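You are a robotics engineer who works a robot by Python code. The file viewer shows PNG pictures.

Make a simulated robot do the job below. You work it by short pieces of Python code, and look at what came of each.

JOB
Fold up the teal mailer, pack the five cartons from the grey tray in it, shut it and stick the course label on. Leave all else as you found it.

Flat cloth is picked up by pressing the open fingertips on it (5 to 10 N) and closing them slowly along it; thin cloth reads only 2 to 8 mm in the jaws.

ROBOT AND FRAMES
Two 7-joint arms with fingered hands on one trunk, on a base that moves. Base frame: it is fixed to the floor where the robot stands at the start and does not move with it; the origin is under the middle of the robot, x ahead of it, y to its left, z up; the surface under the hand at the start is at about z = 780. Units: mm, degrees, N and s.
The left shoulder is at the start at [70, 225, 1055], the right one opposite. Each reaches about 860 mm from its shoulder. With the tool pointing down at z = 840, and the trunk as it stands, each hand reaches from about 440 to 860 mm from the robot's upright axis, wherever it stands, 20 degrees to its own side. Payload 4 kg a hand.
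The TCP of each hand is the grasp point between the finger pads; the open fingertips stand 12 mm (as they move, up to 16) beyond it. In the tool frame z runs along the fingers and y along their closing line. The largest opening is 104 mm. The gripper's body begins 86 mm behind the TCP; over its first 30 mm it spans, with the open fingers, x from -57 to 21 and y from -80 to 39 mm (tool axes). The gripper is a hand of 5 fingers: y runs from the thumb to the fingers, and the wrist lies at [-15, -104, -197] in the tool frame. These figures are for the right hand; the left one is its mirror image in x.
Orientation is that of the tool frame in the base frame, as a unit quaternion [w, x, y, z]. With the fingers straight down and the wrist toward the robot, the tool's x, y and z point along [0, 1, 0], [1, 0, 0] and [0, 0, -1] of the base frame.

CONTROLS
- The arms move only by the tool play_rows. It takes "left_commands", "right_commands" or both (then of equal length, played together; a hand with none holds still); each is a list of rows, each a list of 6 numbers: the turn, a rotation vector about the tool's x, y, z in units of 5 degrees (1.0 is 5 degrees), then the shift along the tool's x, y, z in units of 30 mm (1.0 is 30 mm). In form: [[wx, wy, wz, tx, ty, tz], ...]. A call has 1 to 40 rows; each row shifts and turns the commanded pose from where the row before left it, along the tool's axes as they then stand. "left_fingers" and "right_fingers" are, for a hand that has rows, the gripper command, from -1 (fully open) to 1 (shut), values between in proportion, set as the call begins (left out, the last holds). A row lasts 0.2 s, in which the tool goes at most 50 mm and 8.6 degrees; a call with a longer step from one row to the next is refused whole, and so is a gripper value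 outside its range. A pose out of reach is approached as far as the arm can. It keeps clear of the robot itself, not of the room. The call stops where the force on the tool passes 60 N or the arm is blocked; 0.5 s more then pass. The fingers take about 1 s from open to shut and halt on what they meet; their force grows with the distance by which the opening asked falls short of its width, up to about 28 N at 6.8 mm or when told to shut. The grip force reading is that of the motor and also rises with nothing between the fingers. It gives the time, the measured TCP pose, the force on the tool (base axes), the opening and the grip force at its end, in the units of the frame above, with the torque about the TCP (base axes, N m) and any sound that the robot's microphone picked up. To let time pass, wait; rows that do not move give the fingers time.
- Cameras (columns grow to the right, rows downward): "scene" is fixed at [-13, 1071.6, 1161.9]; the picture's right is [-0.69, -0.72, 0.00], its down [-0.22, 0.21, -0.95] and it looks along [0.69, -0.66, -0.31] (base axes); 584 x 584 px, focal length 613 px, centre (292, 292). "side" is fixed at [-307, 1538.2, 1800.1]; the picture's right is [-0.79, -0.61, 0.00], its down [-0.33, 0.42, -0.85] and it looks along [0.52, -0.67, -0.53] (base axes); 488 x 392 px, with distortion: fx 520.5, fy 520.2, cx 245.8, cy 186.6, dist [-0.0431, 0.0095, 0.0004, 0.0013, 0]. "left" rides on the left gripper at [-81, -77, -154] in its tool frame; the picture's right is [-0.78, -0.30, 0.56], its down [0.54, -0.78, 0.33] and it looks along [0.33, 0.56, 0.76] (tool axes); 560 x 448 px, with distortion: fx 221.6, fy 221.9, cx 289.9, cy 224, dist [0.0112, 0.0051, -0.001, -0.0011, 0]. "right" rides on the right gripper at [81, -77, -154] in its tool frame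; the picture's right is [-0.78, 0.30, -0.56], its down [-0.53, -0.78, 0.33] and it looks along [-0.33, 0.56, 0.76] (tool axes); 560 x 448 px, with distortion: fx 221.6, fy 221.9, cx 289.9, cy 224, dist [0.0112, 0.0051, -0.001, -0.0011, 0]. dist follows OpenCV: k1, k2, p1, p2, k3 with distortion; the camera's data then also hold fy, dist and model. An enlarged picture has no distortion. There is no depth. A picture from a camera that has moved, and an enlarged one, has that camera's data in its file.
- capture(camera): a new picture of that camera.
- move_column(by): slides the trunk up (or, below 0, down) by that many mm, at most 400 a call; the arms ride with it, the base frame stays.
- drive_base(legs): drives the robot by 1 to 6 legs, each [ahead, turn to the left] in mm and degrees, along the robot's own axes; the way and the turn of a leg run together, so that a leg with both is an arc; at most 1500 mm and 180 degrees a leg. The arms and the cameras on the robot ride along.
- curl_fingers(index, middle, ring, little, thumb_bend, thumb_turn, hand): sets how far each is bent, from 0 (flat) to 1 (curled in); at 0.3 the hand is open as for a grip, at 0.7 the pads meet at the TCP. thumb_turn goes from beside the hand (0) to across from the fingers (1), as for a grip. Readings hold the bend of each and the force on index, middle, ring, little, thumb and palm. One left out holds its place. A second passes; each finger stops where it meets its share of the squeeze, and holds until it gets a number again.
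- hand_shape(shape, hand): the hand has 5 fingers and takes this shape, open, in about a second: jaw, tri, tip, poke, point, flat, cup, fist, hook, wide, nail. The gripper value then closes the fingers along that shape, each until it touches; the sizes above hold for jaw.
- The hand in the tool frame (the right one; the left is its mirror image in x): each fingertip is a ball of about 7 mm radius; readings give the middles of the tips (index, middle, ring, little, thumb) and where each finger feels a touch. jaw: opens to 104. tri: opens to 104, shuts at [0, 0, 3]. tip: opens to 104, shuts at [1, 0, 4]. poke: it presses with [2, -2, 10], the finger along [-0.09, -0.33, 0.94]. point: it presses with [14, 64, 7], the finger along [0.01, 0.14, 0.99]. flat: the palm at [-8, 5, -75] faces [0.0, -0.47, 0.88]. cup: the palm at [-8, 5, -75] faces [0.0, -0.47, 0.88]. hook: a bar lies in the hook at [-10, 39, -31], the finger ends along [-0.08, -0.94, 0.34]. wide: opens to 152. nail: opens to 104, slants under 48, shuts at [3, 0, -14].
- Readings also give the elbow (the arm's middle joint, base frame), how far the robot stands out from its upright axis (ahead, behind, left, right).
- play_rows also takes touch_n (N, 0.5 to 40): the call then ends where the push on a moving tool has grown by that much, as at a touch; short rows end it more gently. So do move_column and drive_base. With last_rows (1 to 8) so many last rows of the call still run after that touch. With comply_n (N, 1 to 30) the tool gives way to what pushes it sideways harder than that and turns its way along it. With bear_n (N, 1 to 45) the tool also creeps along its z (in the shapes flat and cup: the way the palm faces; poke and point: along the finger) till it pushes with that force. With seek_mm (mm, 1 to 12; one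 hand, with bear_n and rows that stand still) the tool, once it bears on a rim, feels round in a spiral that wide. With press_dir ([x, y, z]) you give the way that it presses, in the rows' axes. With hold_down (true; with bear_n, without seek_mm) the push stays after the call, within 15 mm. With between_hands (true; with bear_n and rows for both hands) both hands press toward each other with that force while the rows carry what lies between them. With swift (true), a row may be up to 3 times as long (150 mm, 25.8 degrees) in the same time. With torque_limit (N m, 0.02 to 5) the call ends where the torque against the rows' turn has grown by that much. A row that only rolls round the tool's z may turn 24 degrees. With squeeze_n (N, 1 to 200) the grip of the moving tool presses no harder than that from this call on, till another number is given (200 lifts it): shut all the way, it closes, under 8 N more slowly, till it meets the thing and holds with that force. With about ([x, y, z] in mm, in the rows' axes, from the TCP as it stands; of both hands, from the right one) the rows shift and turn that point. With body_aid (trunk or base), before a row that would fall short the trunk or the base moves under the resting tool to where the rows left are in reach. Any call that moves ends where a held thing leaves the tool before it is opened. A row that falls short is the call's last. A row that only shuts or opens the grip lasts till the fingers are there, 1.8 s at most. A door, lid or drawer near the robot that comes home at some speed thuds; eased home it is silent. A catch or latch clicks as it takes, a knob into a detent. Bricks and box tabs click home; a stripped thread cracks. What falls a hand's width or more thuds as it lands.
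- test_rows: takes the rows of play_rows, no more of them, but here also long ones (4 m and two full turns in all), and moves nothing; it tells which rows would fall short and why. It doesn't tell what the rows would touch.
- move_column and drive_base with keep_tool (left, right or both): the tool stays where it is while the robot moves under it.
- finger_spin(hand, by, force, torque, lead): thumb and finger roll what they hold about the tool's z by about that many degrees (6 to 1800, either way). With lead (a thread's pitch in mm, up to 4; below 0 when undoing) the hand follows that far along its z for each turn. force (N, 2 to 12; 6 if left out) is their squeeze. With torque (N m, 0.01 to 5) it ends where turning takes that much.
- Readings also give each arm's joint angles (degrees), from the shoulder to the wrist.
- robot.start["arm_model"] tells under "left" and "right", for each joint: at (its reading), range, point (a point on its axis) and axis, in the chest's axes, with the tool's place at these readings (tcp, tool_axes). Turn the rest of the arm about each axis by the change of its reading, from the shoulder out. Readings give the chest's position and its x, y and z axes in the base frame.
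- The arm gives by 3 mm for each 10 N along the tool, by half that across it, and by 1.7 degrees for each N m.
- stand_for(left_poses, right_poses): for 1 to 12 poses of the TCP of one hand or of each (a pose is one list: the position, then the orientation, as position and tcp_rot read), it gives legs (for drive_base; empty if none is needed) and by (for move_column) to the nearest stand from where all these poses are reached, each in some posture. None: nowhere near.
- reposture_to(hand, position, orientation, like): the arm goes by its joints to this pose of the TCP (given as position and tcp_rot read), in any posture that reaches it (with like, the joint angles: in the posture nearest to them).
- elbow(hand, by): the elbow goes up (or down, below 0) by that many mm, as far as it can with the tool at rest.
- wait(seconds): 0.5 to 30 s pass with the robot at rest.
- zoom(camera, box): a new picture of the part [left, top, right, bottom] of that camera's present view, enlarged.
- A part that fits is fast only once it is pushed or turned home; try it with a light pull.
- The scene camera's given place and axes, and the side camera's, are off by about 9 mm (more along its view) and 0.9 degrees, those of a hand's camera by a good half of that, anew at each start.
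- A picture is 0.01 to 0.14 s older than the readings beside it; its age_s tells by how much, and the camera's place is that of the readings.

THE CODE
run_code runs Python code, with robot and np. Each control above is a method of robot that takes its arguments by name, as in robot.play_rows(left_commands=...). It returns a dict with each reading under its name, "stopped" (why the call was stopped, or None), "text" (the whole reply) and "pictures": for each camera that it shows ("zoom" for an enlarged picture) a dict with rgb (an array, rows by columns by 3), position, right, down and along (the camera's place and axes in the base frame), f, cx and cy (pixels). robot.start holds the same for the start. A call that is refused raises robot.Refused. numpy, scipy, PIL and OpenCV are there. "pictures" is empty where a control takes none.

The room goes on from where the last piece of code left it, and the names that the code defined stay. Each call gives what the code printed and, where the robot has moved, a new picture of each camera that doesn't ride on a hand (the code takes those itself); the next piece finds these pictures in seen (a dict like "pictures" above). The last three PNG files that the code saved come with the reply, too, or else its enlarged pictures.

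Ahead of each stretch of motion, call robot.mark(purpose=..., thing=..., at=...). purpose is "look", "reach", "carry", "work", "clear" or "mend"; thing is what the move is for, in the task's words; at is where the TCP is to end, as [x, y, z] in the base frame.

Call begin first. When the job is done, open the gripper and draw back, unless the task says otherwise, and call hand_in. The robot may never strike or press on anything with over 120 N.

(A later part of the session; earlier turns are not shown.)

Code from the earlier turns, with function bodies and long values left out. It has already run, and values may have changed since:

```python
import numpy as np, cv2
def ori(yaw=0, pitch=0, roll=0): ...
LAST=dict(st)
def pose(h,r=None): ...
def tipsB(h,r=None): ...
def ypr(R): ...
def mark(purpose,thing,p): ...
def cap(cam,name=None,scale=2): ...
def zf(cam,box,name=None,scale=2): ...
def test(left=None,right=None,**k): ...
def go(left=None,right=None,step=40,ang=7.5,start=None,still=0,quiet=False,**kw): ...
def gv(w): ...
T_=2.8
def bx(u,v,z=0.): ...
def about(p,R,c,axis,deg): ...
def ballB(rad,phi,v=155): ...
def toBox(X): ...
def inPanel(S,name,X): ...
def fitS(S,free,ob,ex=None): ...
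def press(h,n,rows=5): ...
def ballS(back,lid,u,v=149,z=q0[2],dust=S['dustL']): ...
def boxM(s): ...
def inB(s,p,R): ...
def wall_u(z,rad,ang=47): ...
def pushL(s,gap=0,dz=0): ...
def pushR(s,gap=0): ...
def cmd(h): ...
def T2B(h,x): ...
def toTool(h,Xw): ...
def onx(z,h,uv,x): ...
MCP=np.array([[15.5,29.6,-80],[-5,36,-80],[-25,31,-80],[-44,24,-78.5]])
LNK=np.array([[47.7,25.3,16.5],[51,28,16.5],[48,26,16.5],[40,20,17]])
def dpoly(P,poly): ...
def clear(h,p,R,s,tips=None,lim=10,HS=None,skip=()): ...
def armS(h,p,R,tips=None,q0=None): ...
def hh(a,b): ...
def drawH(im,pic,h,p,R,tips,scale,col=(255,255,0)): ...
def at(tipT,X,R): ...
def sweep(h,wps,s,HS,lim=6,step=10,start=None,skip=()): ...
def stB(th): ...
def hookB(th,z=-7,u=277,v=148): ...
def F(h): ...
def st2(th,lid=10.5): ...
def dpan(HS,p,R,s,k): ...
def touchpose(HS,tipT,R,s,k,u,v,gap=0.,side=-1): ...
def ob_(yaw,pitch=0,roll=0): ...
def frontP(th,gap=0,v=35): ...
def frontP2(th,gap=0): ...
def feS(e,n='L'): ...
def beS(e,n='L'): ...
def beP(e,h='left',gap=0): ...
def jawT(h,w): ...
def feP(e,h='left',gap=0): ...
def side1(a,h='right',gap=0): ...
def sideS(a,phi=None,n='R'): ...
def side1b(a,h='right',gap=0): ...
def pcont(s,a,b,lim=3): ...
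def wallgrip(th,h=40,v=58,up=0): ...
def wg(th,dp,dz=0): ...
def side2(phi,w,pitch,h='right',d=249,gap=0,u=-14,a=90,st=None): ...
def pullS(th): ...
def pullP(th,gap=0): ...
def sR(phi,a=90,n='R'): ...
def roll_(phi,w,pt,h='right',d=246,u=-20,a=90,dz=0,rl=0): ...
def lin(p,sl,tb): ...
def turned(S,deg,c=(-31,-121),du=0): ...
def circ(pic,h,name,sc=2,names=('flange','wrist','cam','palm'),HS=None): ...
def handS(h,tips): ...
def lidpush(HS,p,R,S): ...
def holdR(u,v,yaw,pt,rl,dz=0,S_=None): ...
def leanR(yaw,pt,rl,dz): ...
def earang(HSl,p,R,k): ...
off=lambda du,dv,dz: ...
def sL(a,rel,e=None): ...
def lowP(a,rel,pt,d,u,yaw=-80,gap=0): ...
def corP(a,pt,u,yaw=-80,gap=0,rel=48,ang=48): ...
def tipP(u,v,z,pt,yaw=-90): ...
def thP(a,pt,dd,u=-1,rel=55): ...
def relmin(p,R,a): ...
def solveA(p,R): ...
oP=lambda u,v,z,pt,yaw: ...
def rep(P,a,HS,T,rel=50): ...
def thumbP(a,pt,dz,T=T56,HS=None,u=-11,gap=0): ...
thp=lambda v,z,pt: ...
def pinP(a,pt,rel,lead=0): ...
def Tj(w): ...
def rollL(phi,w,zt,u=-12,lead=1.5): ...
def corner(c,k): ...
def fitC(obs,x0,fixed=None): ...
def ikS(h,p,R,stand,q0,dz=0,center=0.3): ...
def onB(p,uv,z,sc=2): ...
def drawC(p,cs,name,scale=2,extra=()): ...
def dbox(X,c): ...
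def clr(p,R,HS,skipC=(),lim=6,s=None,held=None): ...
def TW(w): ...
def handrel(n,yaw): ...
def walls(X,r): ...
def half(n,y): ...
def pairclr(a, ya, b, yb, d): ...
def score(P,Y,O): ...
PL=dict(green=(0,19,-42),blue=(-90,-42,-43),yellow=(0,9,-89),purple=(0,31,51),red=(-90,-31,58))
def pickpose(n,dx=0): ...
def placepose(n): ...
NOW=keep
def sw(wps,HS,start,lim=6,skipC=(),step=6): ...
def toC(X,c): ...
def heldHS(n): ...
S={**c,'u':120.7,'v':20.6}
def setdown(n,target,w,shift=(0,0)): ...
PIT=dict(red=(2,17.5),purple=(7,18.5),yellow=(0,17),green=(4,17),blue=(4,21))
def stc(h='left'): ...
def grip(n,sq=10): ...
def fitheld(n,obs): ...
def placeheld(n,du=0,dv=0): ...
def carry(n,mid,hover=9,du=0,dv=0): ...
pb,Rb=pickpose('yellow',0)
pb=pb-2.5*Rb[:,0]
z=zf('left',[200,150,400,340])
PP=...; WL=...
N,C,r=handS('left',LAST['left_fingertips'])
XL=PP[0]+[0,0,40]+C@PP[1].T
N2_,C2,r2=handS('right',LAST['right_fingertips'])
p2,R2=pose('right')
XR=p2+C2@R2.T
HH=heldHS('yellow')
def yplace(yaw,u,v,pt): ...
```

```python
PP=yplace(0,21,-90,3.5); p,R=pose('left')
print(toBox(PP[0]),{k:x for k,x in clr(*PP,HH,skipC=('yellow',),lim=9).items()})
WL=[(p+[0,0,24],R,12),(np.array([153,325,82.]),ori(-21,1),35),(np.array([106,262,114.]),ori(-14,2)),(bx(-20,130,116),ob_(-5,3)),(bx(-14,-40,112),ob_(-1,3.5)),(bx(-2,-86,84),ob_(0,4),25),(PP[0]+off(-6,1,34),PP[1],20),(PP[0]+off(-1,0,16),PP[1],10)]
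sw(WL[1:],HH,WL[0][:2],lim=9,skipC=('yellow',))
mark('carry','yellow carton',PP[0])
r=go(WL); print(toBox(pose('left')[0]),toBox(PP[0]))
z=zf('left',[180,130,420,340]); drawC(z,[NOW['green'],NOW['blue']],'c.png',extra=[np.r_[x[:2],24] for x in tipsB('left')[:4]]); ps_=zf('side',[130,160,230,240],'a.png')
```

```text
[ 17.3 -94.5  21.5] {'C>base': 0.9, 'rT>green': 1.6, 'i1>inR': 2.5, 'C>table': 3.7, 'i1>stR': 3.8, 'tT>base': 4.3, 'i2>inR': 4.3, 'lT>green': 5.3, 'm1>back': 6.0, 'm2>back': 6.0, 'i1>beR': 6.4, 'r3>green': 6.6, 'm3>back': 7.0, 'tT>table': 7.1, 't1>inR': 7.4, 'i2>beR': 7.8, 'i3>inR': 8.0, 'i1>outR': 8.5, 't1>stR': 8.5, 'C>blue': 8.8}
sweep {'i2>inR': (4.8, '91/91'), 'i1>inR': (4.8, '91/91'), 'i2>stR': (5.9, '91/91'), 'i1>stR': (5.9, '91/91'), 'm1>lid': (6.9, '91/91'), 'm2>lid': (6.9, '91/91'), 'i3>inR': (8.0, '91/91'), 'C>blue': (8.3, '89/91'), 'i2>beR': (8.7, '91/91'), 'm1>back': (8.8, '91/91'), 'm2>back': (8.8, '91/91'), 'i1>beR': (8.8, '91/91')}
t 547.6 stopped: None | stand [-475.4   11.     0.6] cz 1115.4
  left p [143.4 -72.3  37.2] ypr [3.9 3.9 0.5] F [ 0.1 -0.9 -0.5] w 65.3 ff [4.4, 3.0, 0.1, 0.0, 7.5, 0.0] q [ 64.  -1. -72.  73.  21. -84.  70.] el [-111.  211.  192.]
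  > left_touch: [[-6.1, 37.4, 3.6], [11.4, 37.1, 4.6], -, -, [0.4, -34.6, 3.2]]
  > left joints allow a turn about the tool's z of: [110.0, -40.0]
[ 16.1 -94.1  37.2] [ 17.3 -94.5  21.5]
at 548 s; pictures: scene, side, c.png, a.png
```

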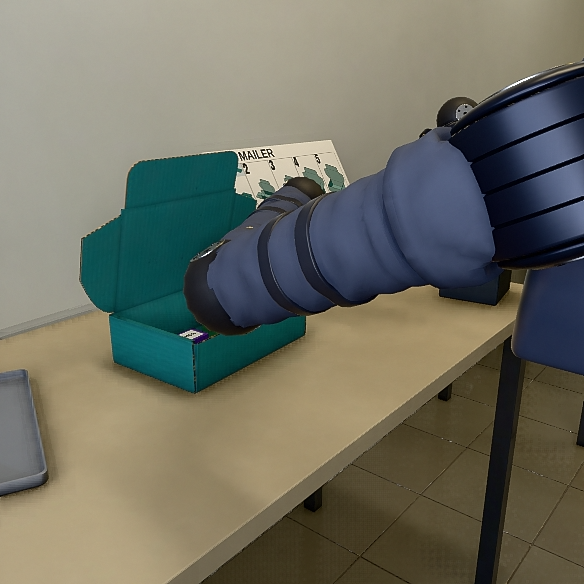

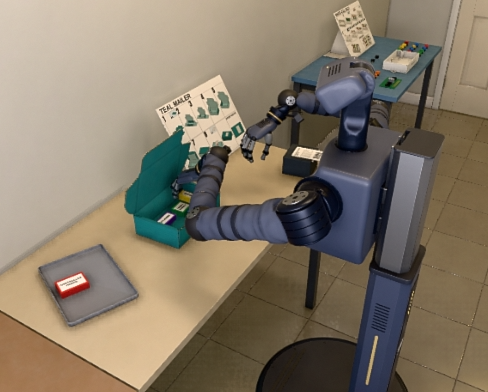

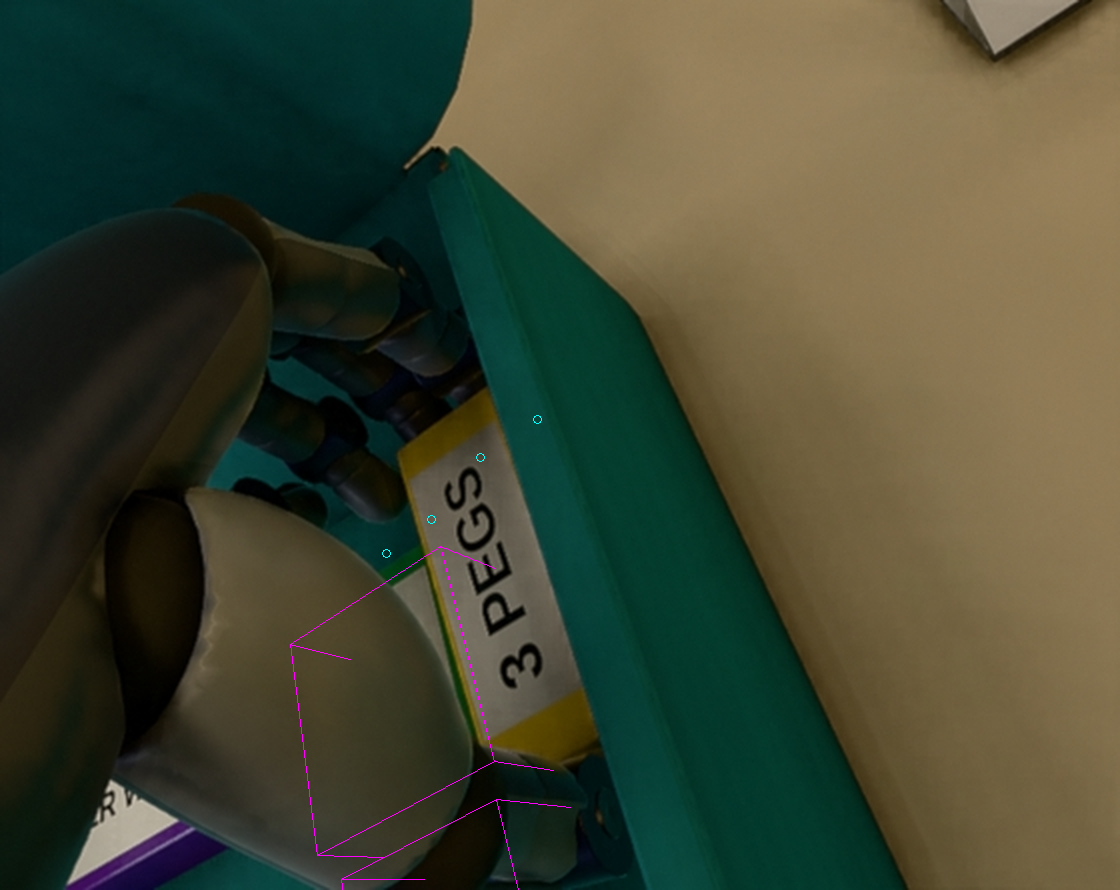

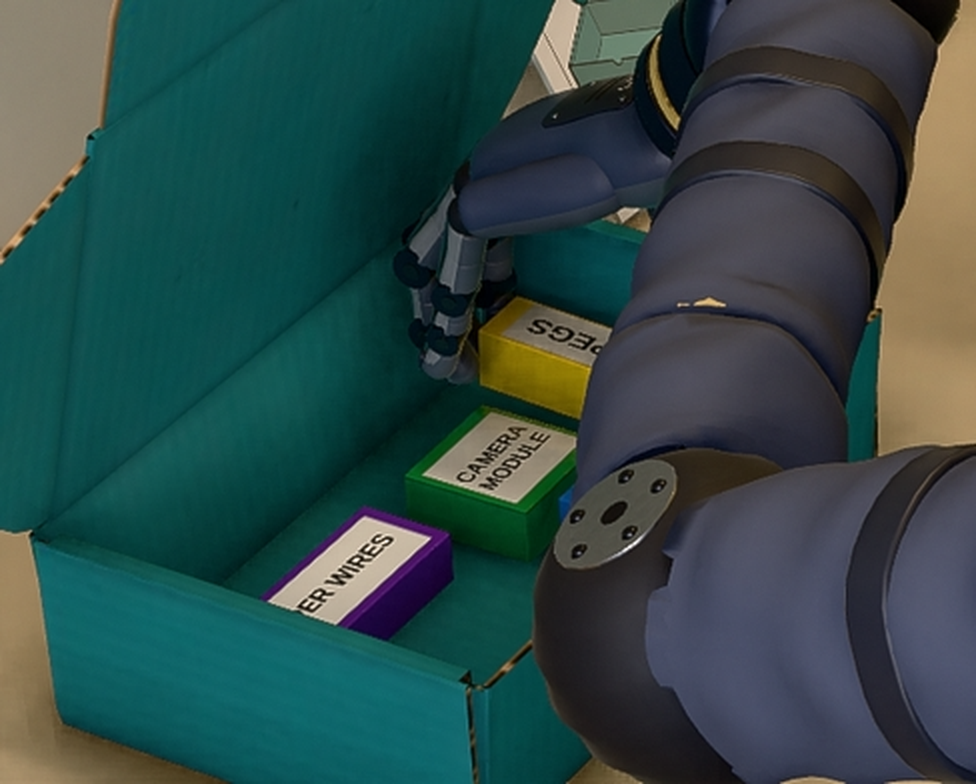

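```python
setdown('yellow',PP,78,(0,0))
z=zf('left',[180,130,420,340]); drawC(z,[NOW['green'],NOW['yellow']],'c.png'); ps_=zf('side',[130,160,230,240],'a.png')
PIT['red']=(1.5,17.5)
pb,Rb=pickpose('red',0); p,R=pose('left'); st=stc(); print(st[0],p)
WL=[(p+off(-0.5,0,22),R,11),(p+off(-14,4,52),R,30),(bx(-14,-40,100),ob_(-1,3)),(bx(-18,130,104),ob_(-6,3)),(np.array([110,290,98.]),ori(-16,2)),(pb+[-14,-28,58],ori(-23,1.5)),(pb+[0,0,30],Rb,25),(pb,Rb,11)]
sw(WL[1:],handS('left',LAST['left_fingertips']),WL[0][:2],lim=10); test(WL,start={'left':st})
```

```text
down stopped in row 5 (left hand): the force on the tool changed by as much as was asked; the commanded pose now lies on the row's line, as far along as the tool got [ 15.9 -92.9  21.6] [0.4 0.6 0.4]
t 550.4 stopped: None | stand [-475.4   11.     0.6] cz 1115.4
  left p [143.2 -71.2  21.1] ypr [3.9 4.  0.2] F [ 0.4 -1.1  0.5] w 76.8 ff [0.0, 0.0, 0.0, 0.0, 0.0, 0.0] q [ 62.  -1. -73.  72.  19. -82.  71.] el [-114.  210.  187.]
  > left_mean force: [-0.1, 0.04, 0.56]
  > right_mean force: [0.05, -0.01, 0.03]
  > left joints allow a turn about the tool's z of: [110.0, -40.0]
[144.1 -72.   21.3] [143.2 -71.2  21.1]
sweep {'tT>trayfloor': (3.4, '104/104'), 'm1>lid': (5.3, '1/104'), 'm2>lid': (5.3, '1/104'), 'iT>trayfloor': (6.5, '104/104'), 'mT>trayfloor': (6.8, '104/104'), 'tT>table': (7.4, '104/104'), 'i2>inR': (8.9, '1/104'), 't2>red': (9.1, '104/104'), 'r1>lid': (9.3, '1/104'), 'r2>lid': (9.3, '1/104')}
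rows 24 every row is in reach
left fingertips at the last pose, as now bent (base frame): [[769.0, 957.0, 796.0], [774.0, 973.0, 796.0], [778.0, 990.0, 800.0], [780.0, 1005.0, 813.0], [681.0, 990.0, 795.0]]
at 550 s; pictures: scene, side, c.png, a.png
```

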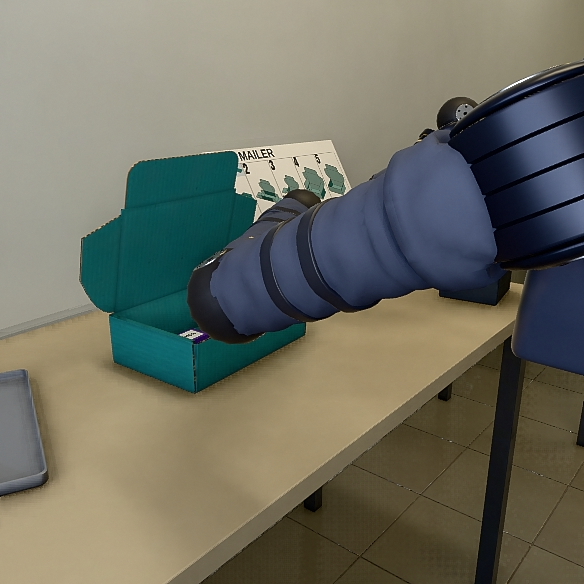

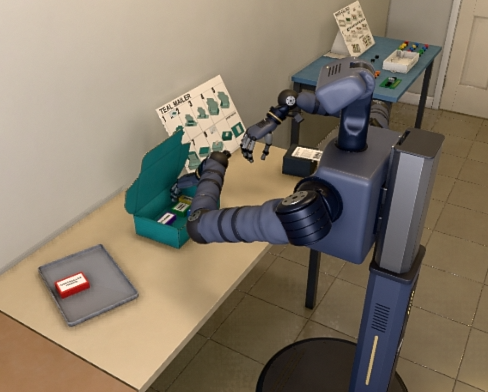

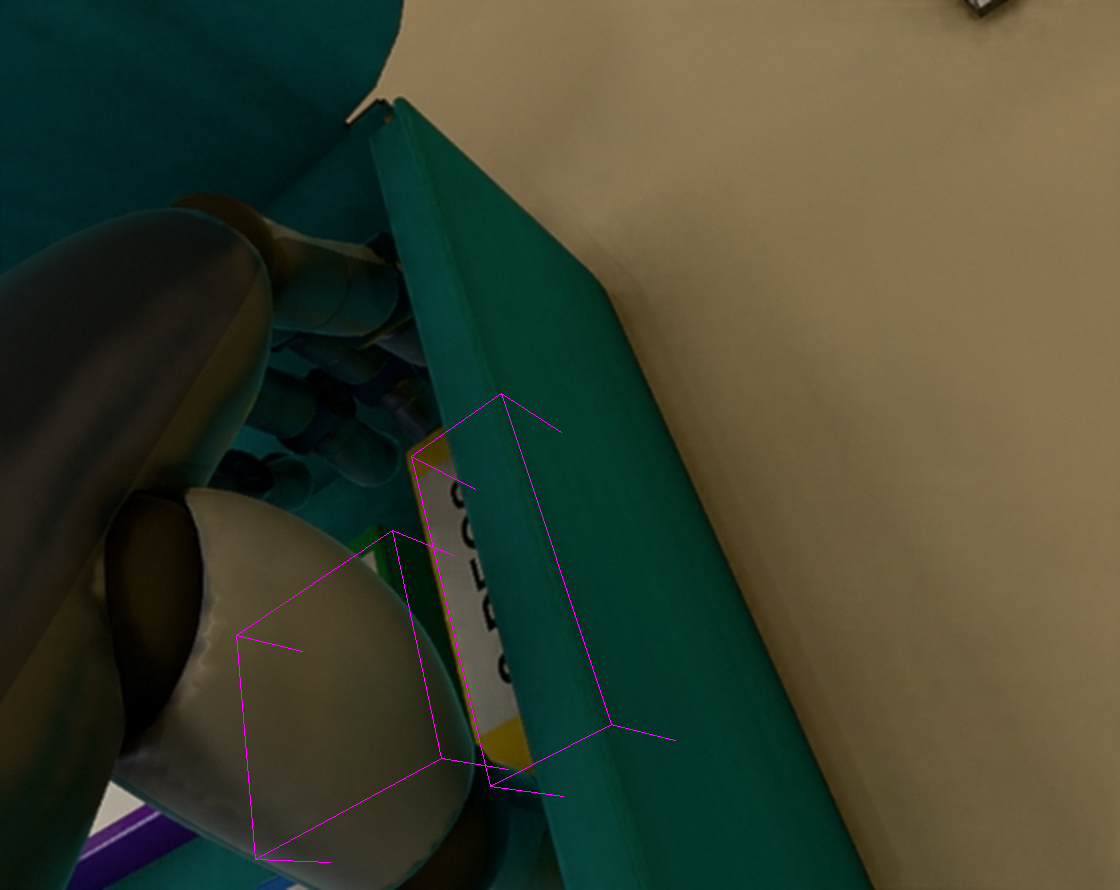

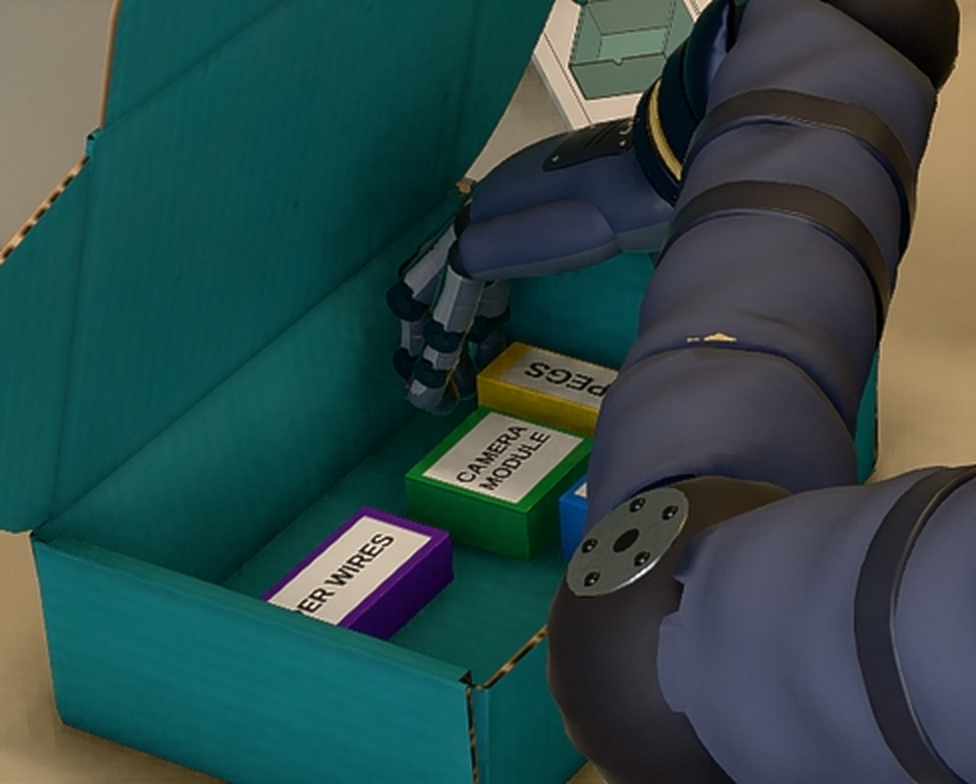

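```python
pb=pb-6*Rb[:,0]
WL=[(p+off(-0.5,0,22),R,11),(p+off(-14,4,52),R,30),(bx(-14,-40,100),ob_(-1,3)),(bx(-18,130,104),ob_(-6,3)),(np.array([110,290,98.]),ori(-16,2)),(pb+[-14,-28,58],ori(-23,1.5)),(pb+[0,0,30],Rb,25),(pb+[0,0,0.5],Rb,10)]
mark('reach','red carton',pb)
r=go(WL,start={'left':st})
print([toC(x,NOW['red']).round(1) for x in tipsB('left')])
grip('red',10)
z=zf('left',[200,150,400,340]); drawC(z,[NOW['red']],'c.png')
ps_=zf('side',[130,160,230,240]); drawC(ps_,[NOW[k] for k in('green','blue','purple','yellow')],'a.png')
```

```text
t 555.7 stopped: None | stand [-475.4   11.     0.6] cz 1115.4
  left p [183.6 433.8  20.9] ypr [-24.2   1.5  -0.1] F [-0.2  0.4  0.4] w 76.3 ff [0.0, 0.0, 0.0, 0.0, 0.0, 0.0] q [ 55.  51. -49.  60.  82. -55. -28.] el [-222.  483.  219.]
  > left joints allow a turn about the tool's z of: [30.0, -140.0]
[array([ 46.8, -11.6,  18.4]), array([47.5,  6.2, 18.2]), array([46.1, 22.6, 21.8]), array([48. , 37.8, 36.1]), array([-46.7,  -4.9,  17.2])]
t 557.3 stopped: None | stand [-475.4   11.     0.6] cz 1115.4
  left p [183.8 433.6  21.1] ypr [-24.2   1.5  -0.1] F [ 1.2 -0.1 -0.3] w 50.3 ff [5.2, 2.2, 1.4, 0.1, 8.9, 0.0] q [ 55.  51. -49.  60.  82. -55. -28.] el [-222.  483.  219.]
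  > left_mean force: [-0.05, -0.37, -0.03]
  > left_touch: [[-6.3, 28.0, 4.6], [10.9, 27.2, 3.1], [27.5, 27.8, -0.2], -, [-1.5, -28.0, 3.2]]
  > right_mean force: [0.17, -0.29, 0.11]
  > left joints allow a turn about the tool's z of: [30.0, -140.0]
at 557 s; pictures: scene, side, c.png, a.png
```

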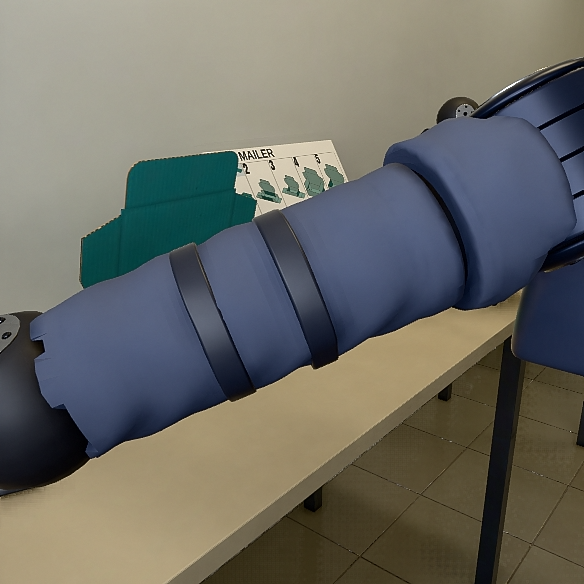

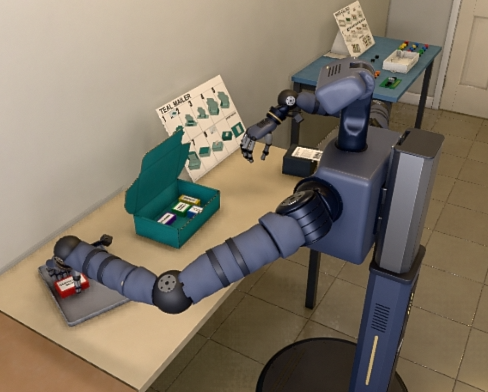

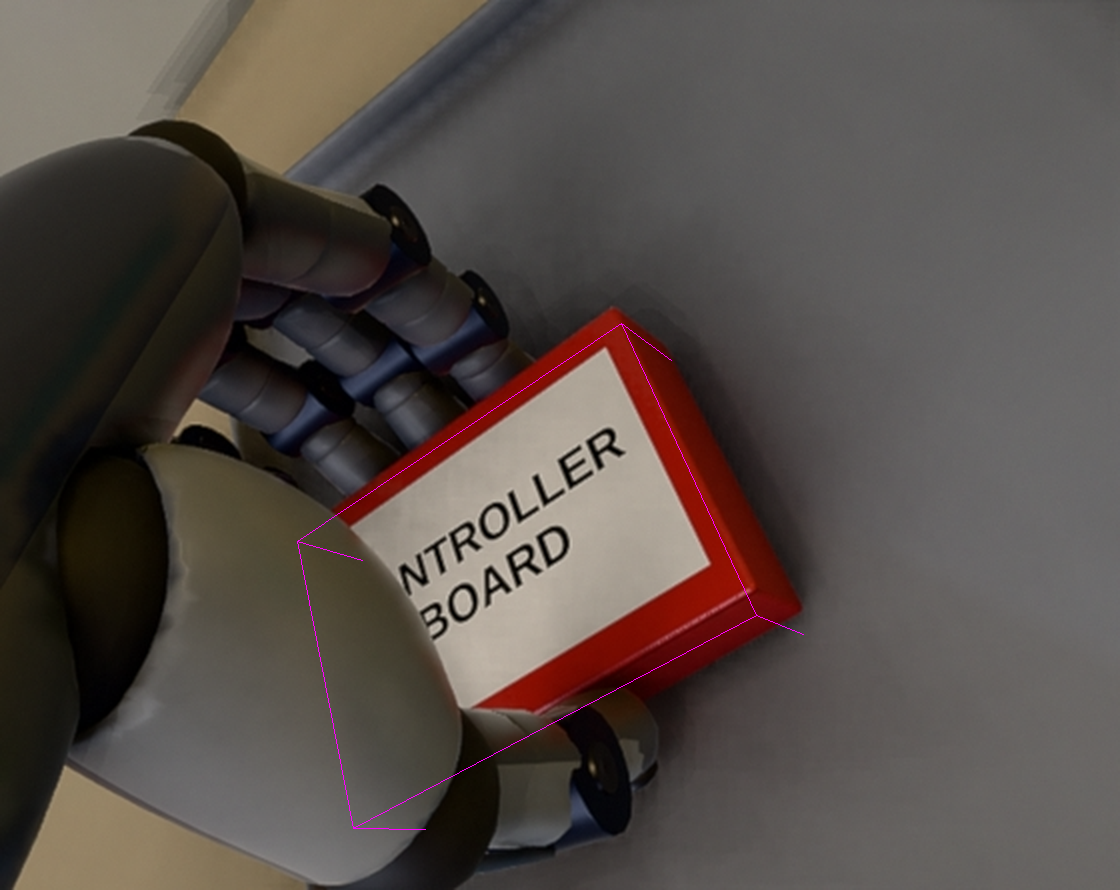

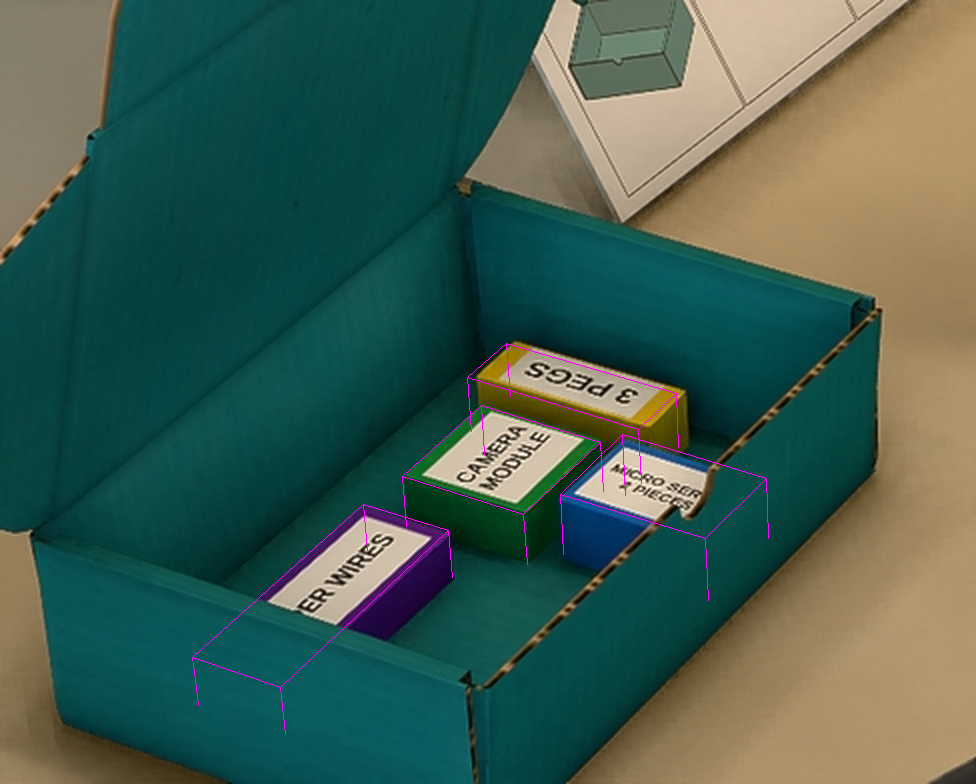

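```python
NOW['red']=fitheld('red',[(z,(615,307),'FRt'),(z,(750,589),'NRt'),(z,(801,608),'NRb')])
PL['red']=(-90,-31,56)
WL,PP=carry('red',[(np.array([170,412,82.]),ori(-31,1.5),35),(np.array([105,300,116.]),ori(-56,1.5)),(bx(-36,160,118),ob_(-80,1.5)),(bx(-36,74,112),ob_(-91,1.5)),(bx(-36,57,80),ob_(-92,1.5),25)],hover=26)
WL.pop(-2)
print(toBox(PP[0]),ypr(PP[1]))
sw(WL[1:]+[PP],heldHS('red'),WL[0][:2],lim=11,skipC=('red',)); test(WL)
```

```text
red [187.5 437.3 -23.2] 0.3
[-35.8  57.9  20.1] [-87.4   1.5  -0.1]
sweep {'C>base': (0.9, '85/85'), 'C>table': (3.7, '85/85'), 'C>purple': (5.0, '82/85'), 'tT>base': (5.5, '85/85'), 'iT>base': (6.6, '85/85'), 'lT>purple': (6.6, '85/85'), 'mT>base': (7.6, '85/85'), 'tT>table': (8.3, '85/85'), 'iT>table': (9.4, '85/85'), 'C>front': (9.7, '85/85'), 'rT>base': (10.1, '85/85'), 'mT>table': (10.4, '85/85')}
rows 21 every row is in reach
left fingertips at the last pose, as now bent (base frame): [[666.0, 570.0, 821.0], [682.0, 573.0, 821.0], [699.0, 577.0, 824.0], [712.0, 583.0, 838.0], [660.0, 636.0, 821.0]]
at 557 s; pictures: scene, side
```

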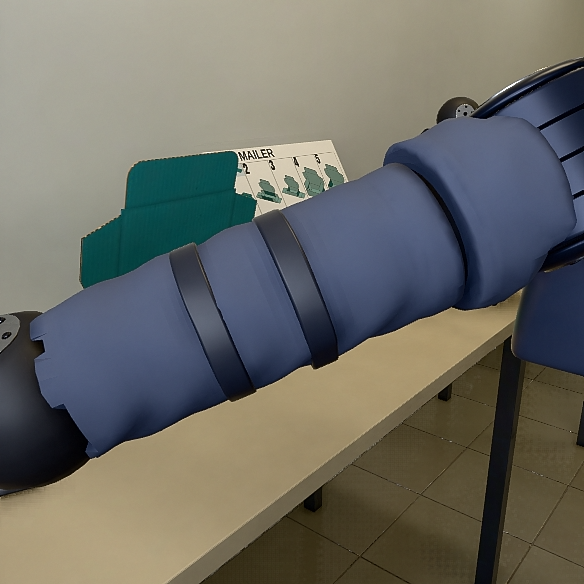

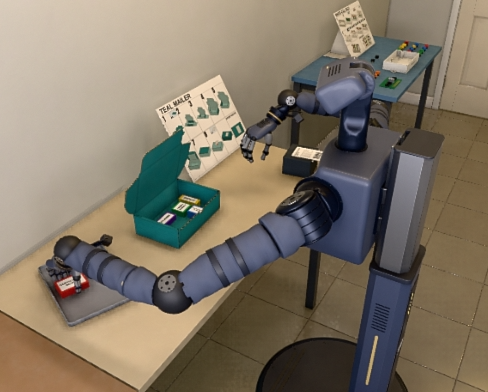

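```python
mark('carry','red carton',PP[0])
r=go(WL); print(toBox(pose('left')[0]),toBox(PP[0]))
z=cap('left'); drawC(z,[NOW[k] for k in('green','blue','purple')],'c.png'); ps_=zf('side',[130,160,230,240],'a.png')
```

```text
t 562.0 stopped: None | stand [-475.4   11.     0.6] cz 1115.8
  left p [80.9 76.1 46.2] ypr [-87.6   1.7  -0.3] F [-0.1  0.4 -0.8] w 49.9 ff [5.5, 2.8, 1.4, 0.0, 9.6, 0.1] q [ 60.  29. -59.  82.  89. -73. -47.] el [-145.  380.  195.]
  > left_touch: [[-5.4, 26.7, 4.0], [10.7, 26.9, 3.6], [27.3, 27.4, -0.3], -, [0.1, -28.0, 3.5]]
  > left joints allow a turn about the tool's z of: [120.0, -200.0]
[-37.   57.9  46.2] [-35.8  57.9  20.1]
at 562 s; pictures: scene, side, c.png, a.png
```

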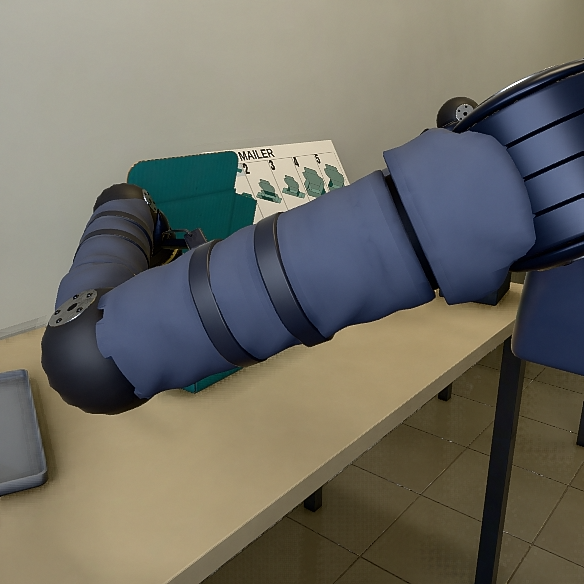

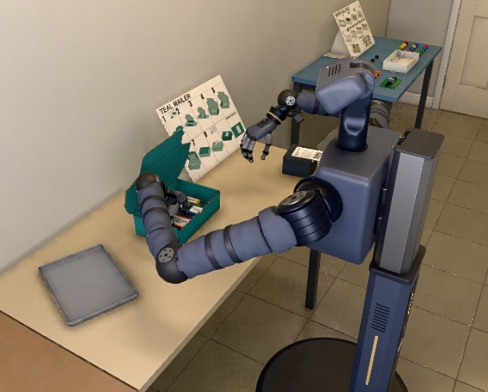

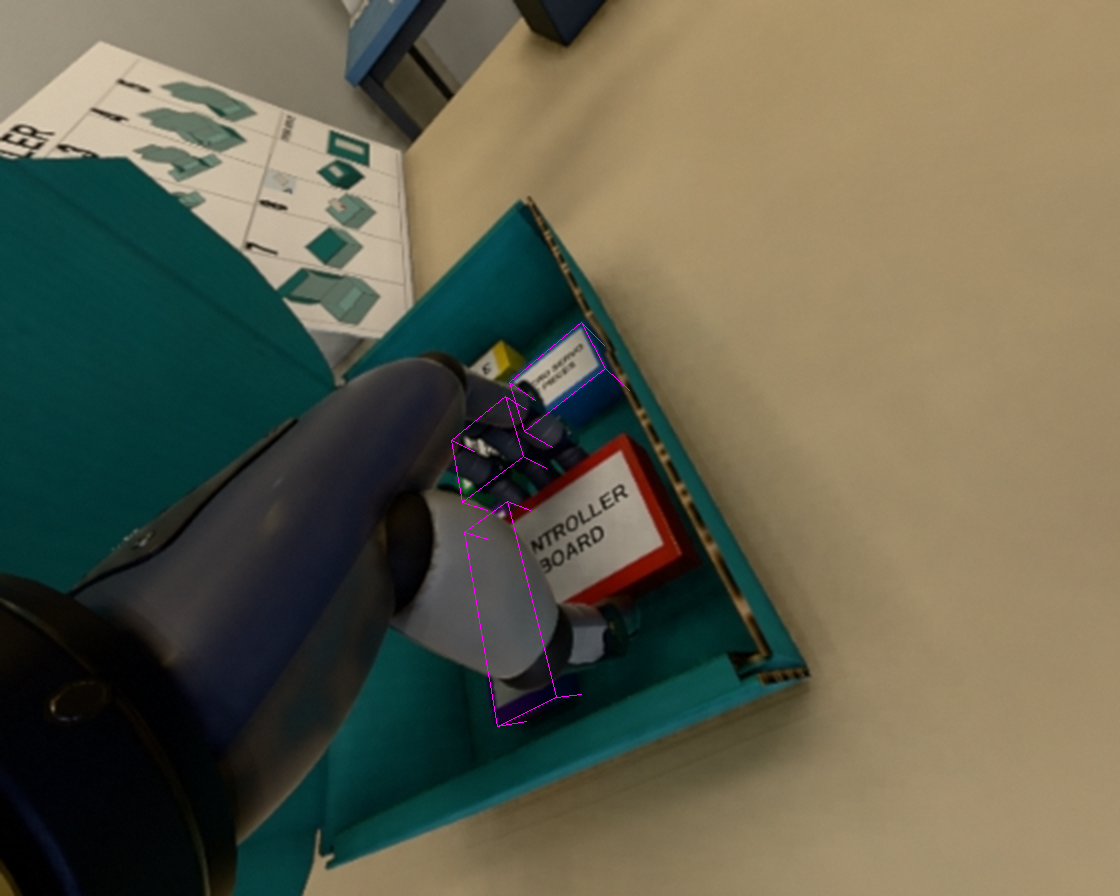

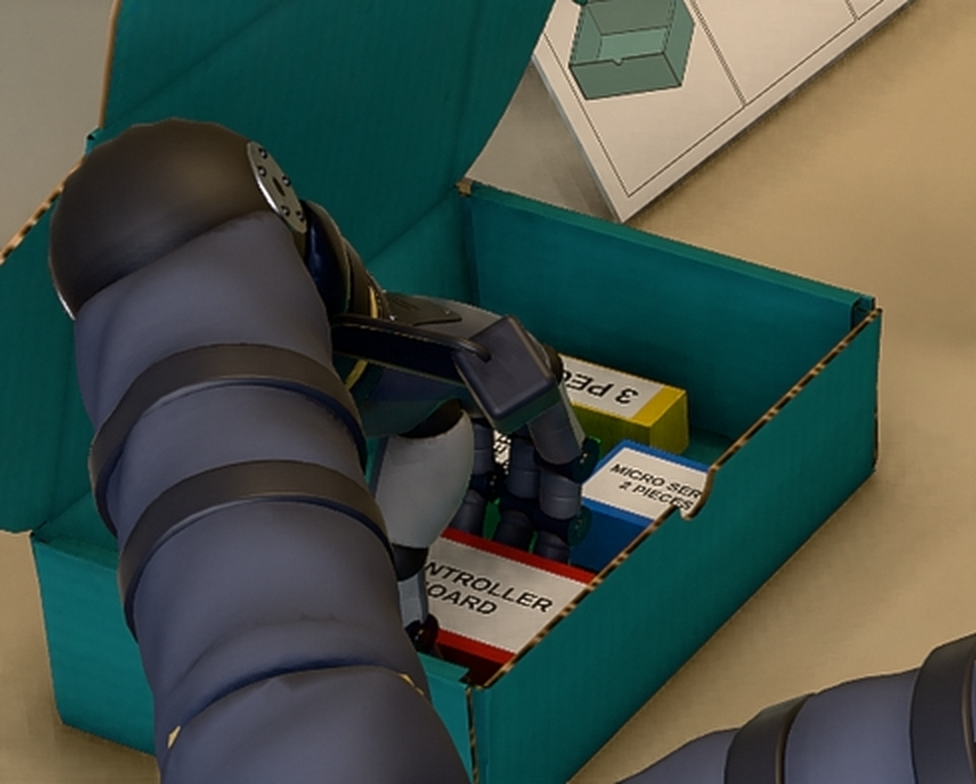

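```python
setdown('red',PP,64,(0,0))
z=cap('left'); drawC(z,[NOW[k] for k in('red','blue','purple')],'c.png'); ps_=zf('side',[130,160,230,240],'a.png'); zf('right',[210,0,450,230],'b.png')
```

```text
down stopped in row 8 (left hand): the force on the tool changed by as much as was asked; the commanded pose now lies on the row's line, as far along as the tool got [-34.9  57.9  19.4] [-0.6  0.8  1.3]
t 565.5 stopped: None | stand [-475.4   11.     0.6] cz 1115.8
  left p [83.  76.3 19. ] ypr [-87.7   1.4   0.2] F [-0.9  0.  -0.8] w 63.1 ff [0.0, 0.0, 0.0, 0.0, 0.0, 0.0] q [ 58.  28. -59.  80.  88. -71. -50.] el [-150.  382.  181.]
  > left_mean force: [-0.02, -0.21, 0.3]
  > right_mean force: [-0.07, 0.09, 0.19]
  > left joints allow a turn about the tool's z of: [120.0, -130.0]
at 565 s; pictures: scene, side, c.png, a.png, b.png
```

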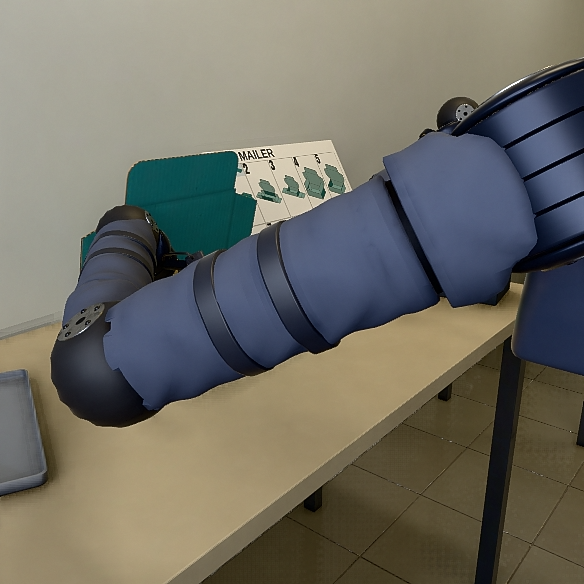

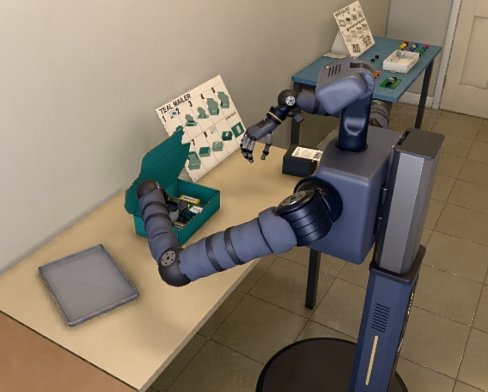

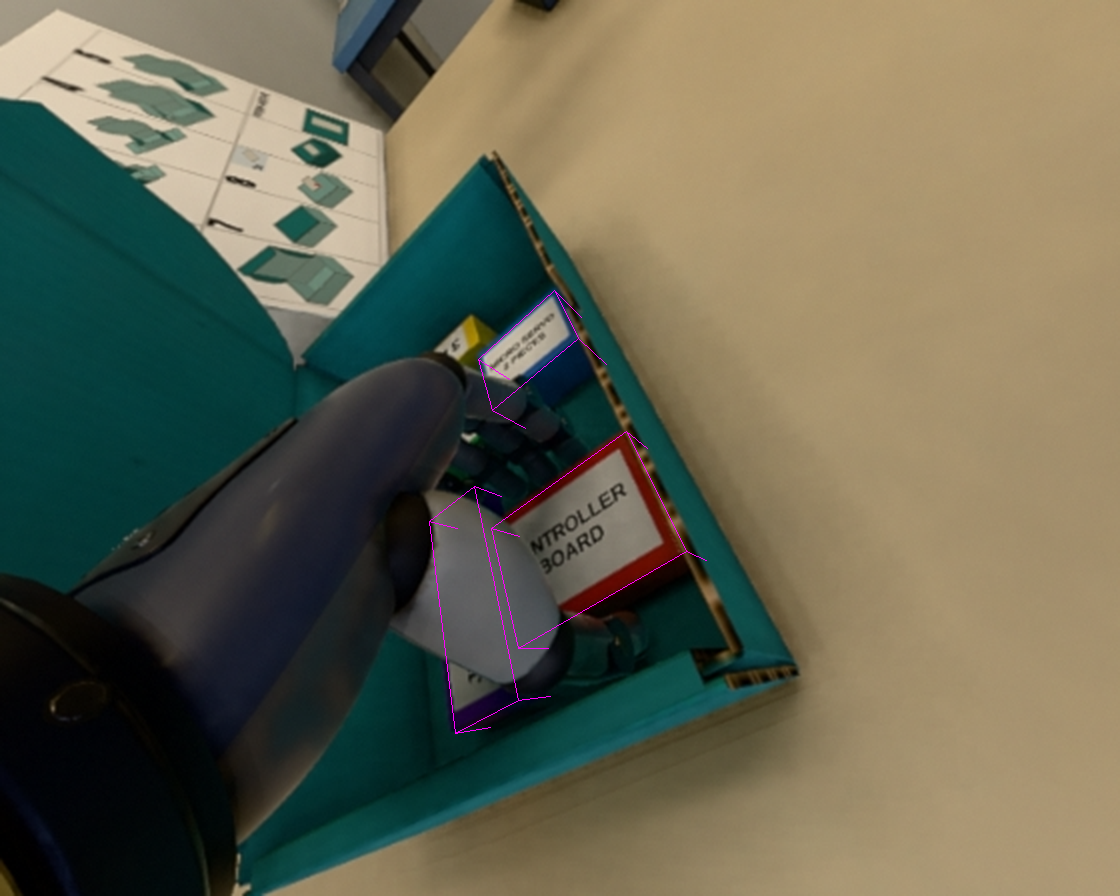

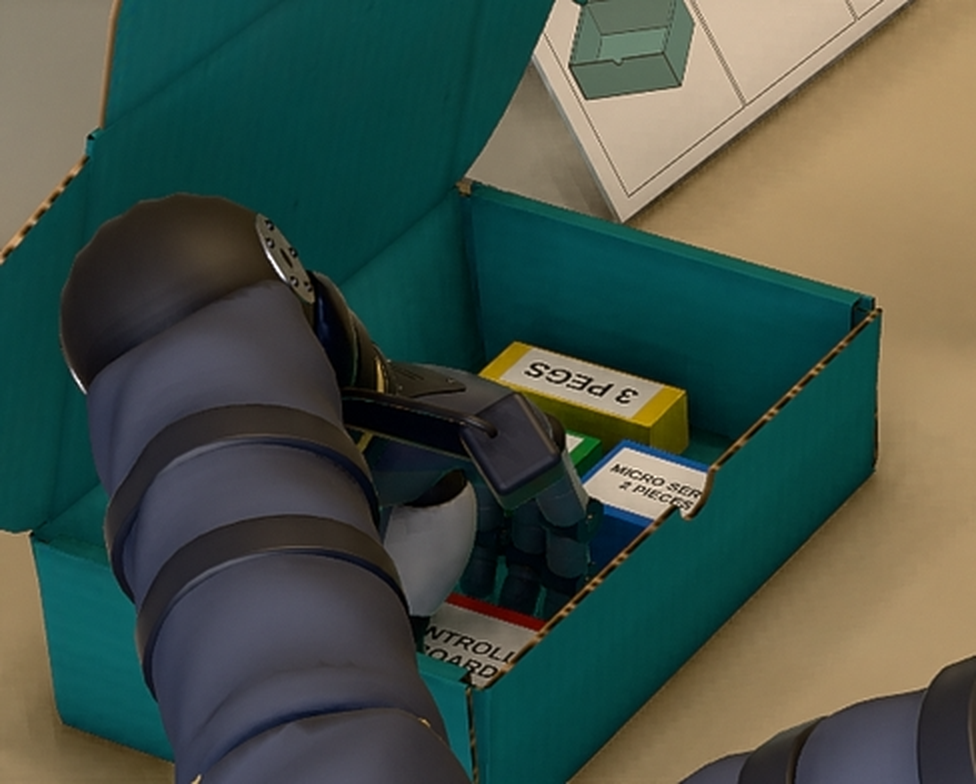

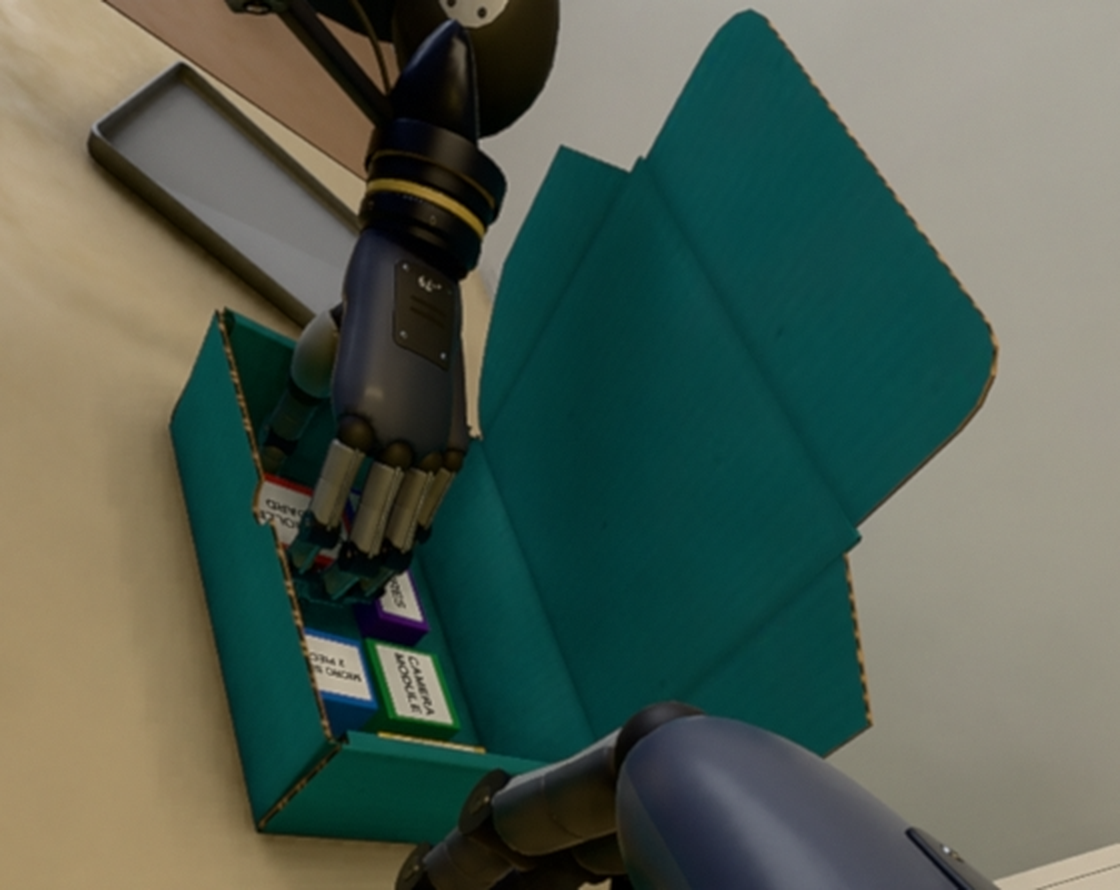

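```python
print(T_, MCP, LNK)
for j in robot.start['arm_model']['left']['joints'] if 'joints' in robot.start['arm_model']['left'] else []: print(j)
print({k:(v if k!='joints' else '') for k,v in robot.start['arm_model']['right'].items()})
zf('left',[150,40,230,180],'a.png',2)
```

```text
2.8 [[ 15.5  29.6 -80. ]
 [ -5.   36.  -80. ]
 [-25.   31.  -80. ]
 [-44.   24.  -78.5]] [[47.7 25.3 16.5]
 [50.  27.  16. ]
 [47.5 25.  16. ]
 [36.5 18.  14.3]]
{'at': [111.3, 10.67, -75.48, 92.61, -105.21, 101.82, -101.61], 'range': [[-66.0, 170.0], [-23.0, 147.0], [-147.0, 147.0], [2.0, 144.0], [-164.0, 164.0], [-115.0, 115.0], [-172.0, 172.0]], 'point': [[69.8, -155.2, 0.0], [69.8, -225.2, 0.0], [160.5, -243.6, 35.4], [373.5, -267.3, 123.8], [395.2, -175.1, 159.2], [402.5, 27.0, 218.8], [435.5, 27.0, 174.8]], 'axis': [[0.0, -1.0, -0.0002], [0.3633, 0.0002, -0.9317], [0.9156, -0.1852, 0.357], [-0.395, -0.2466, 0.885], [0.0342, 0.9587, 0.2824], [-0.7823, 0.2015, -0.5894], [0.6018, 0.0001, -0.7987]], 'slides': [False, False, False, False, False, False, False], 'tcp': [506.9, 42.1, 21.5], 'tool_axes': [[0.0001, 1.0, 0.0002], [1.0, -0.0001, 0.0], [0.0, 0.0002, -1.0]]}
at 565 s; pictures: a.png
```

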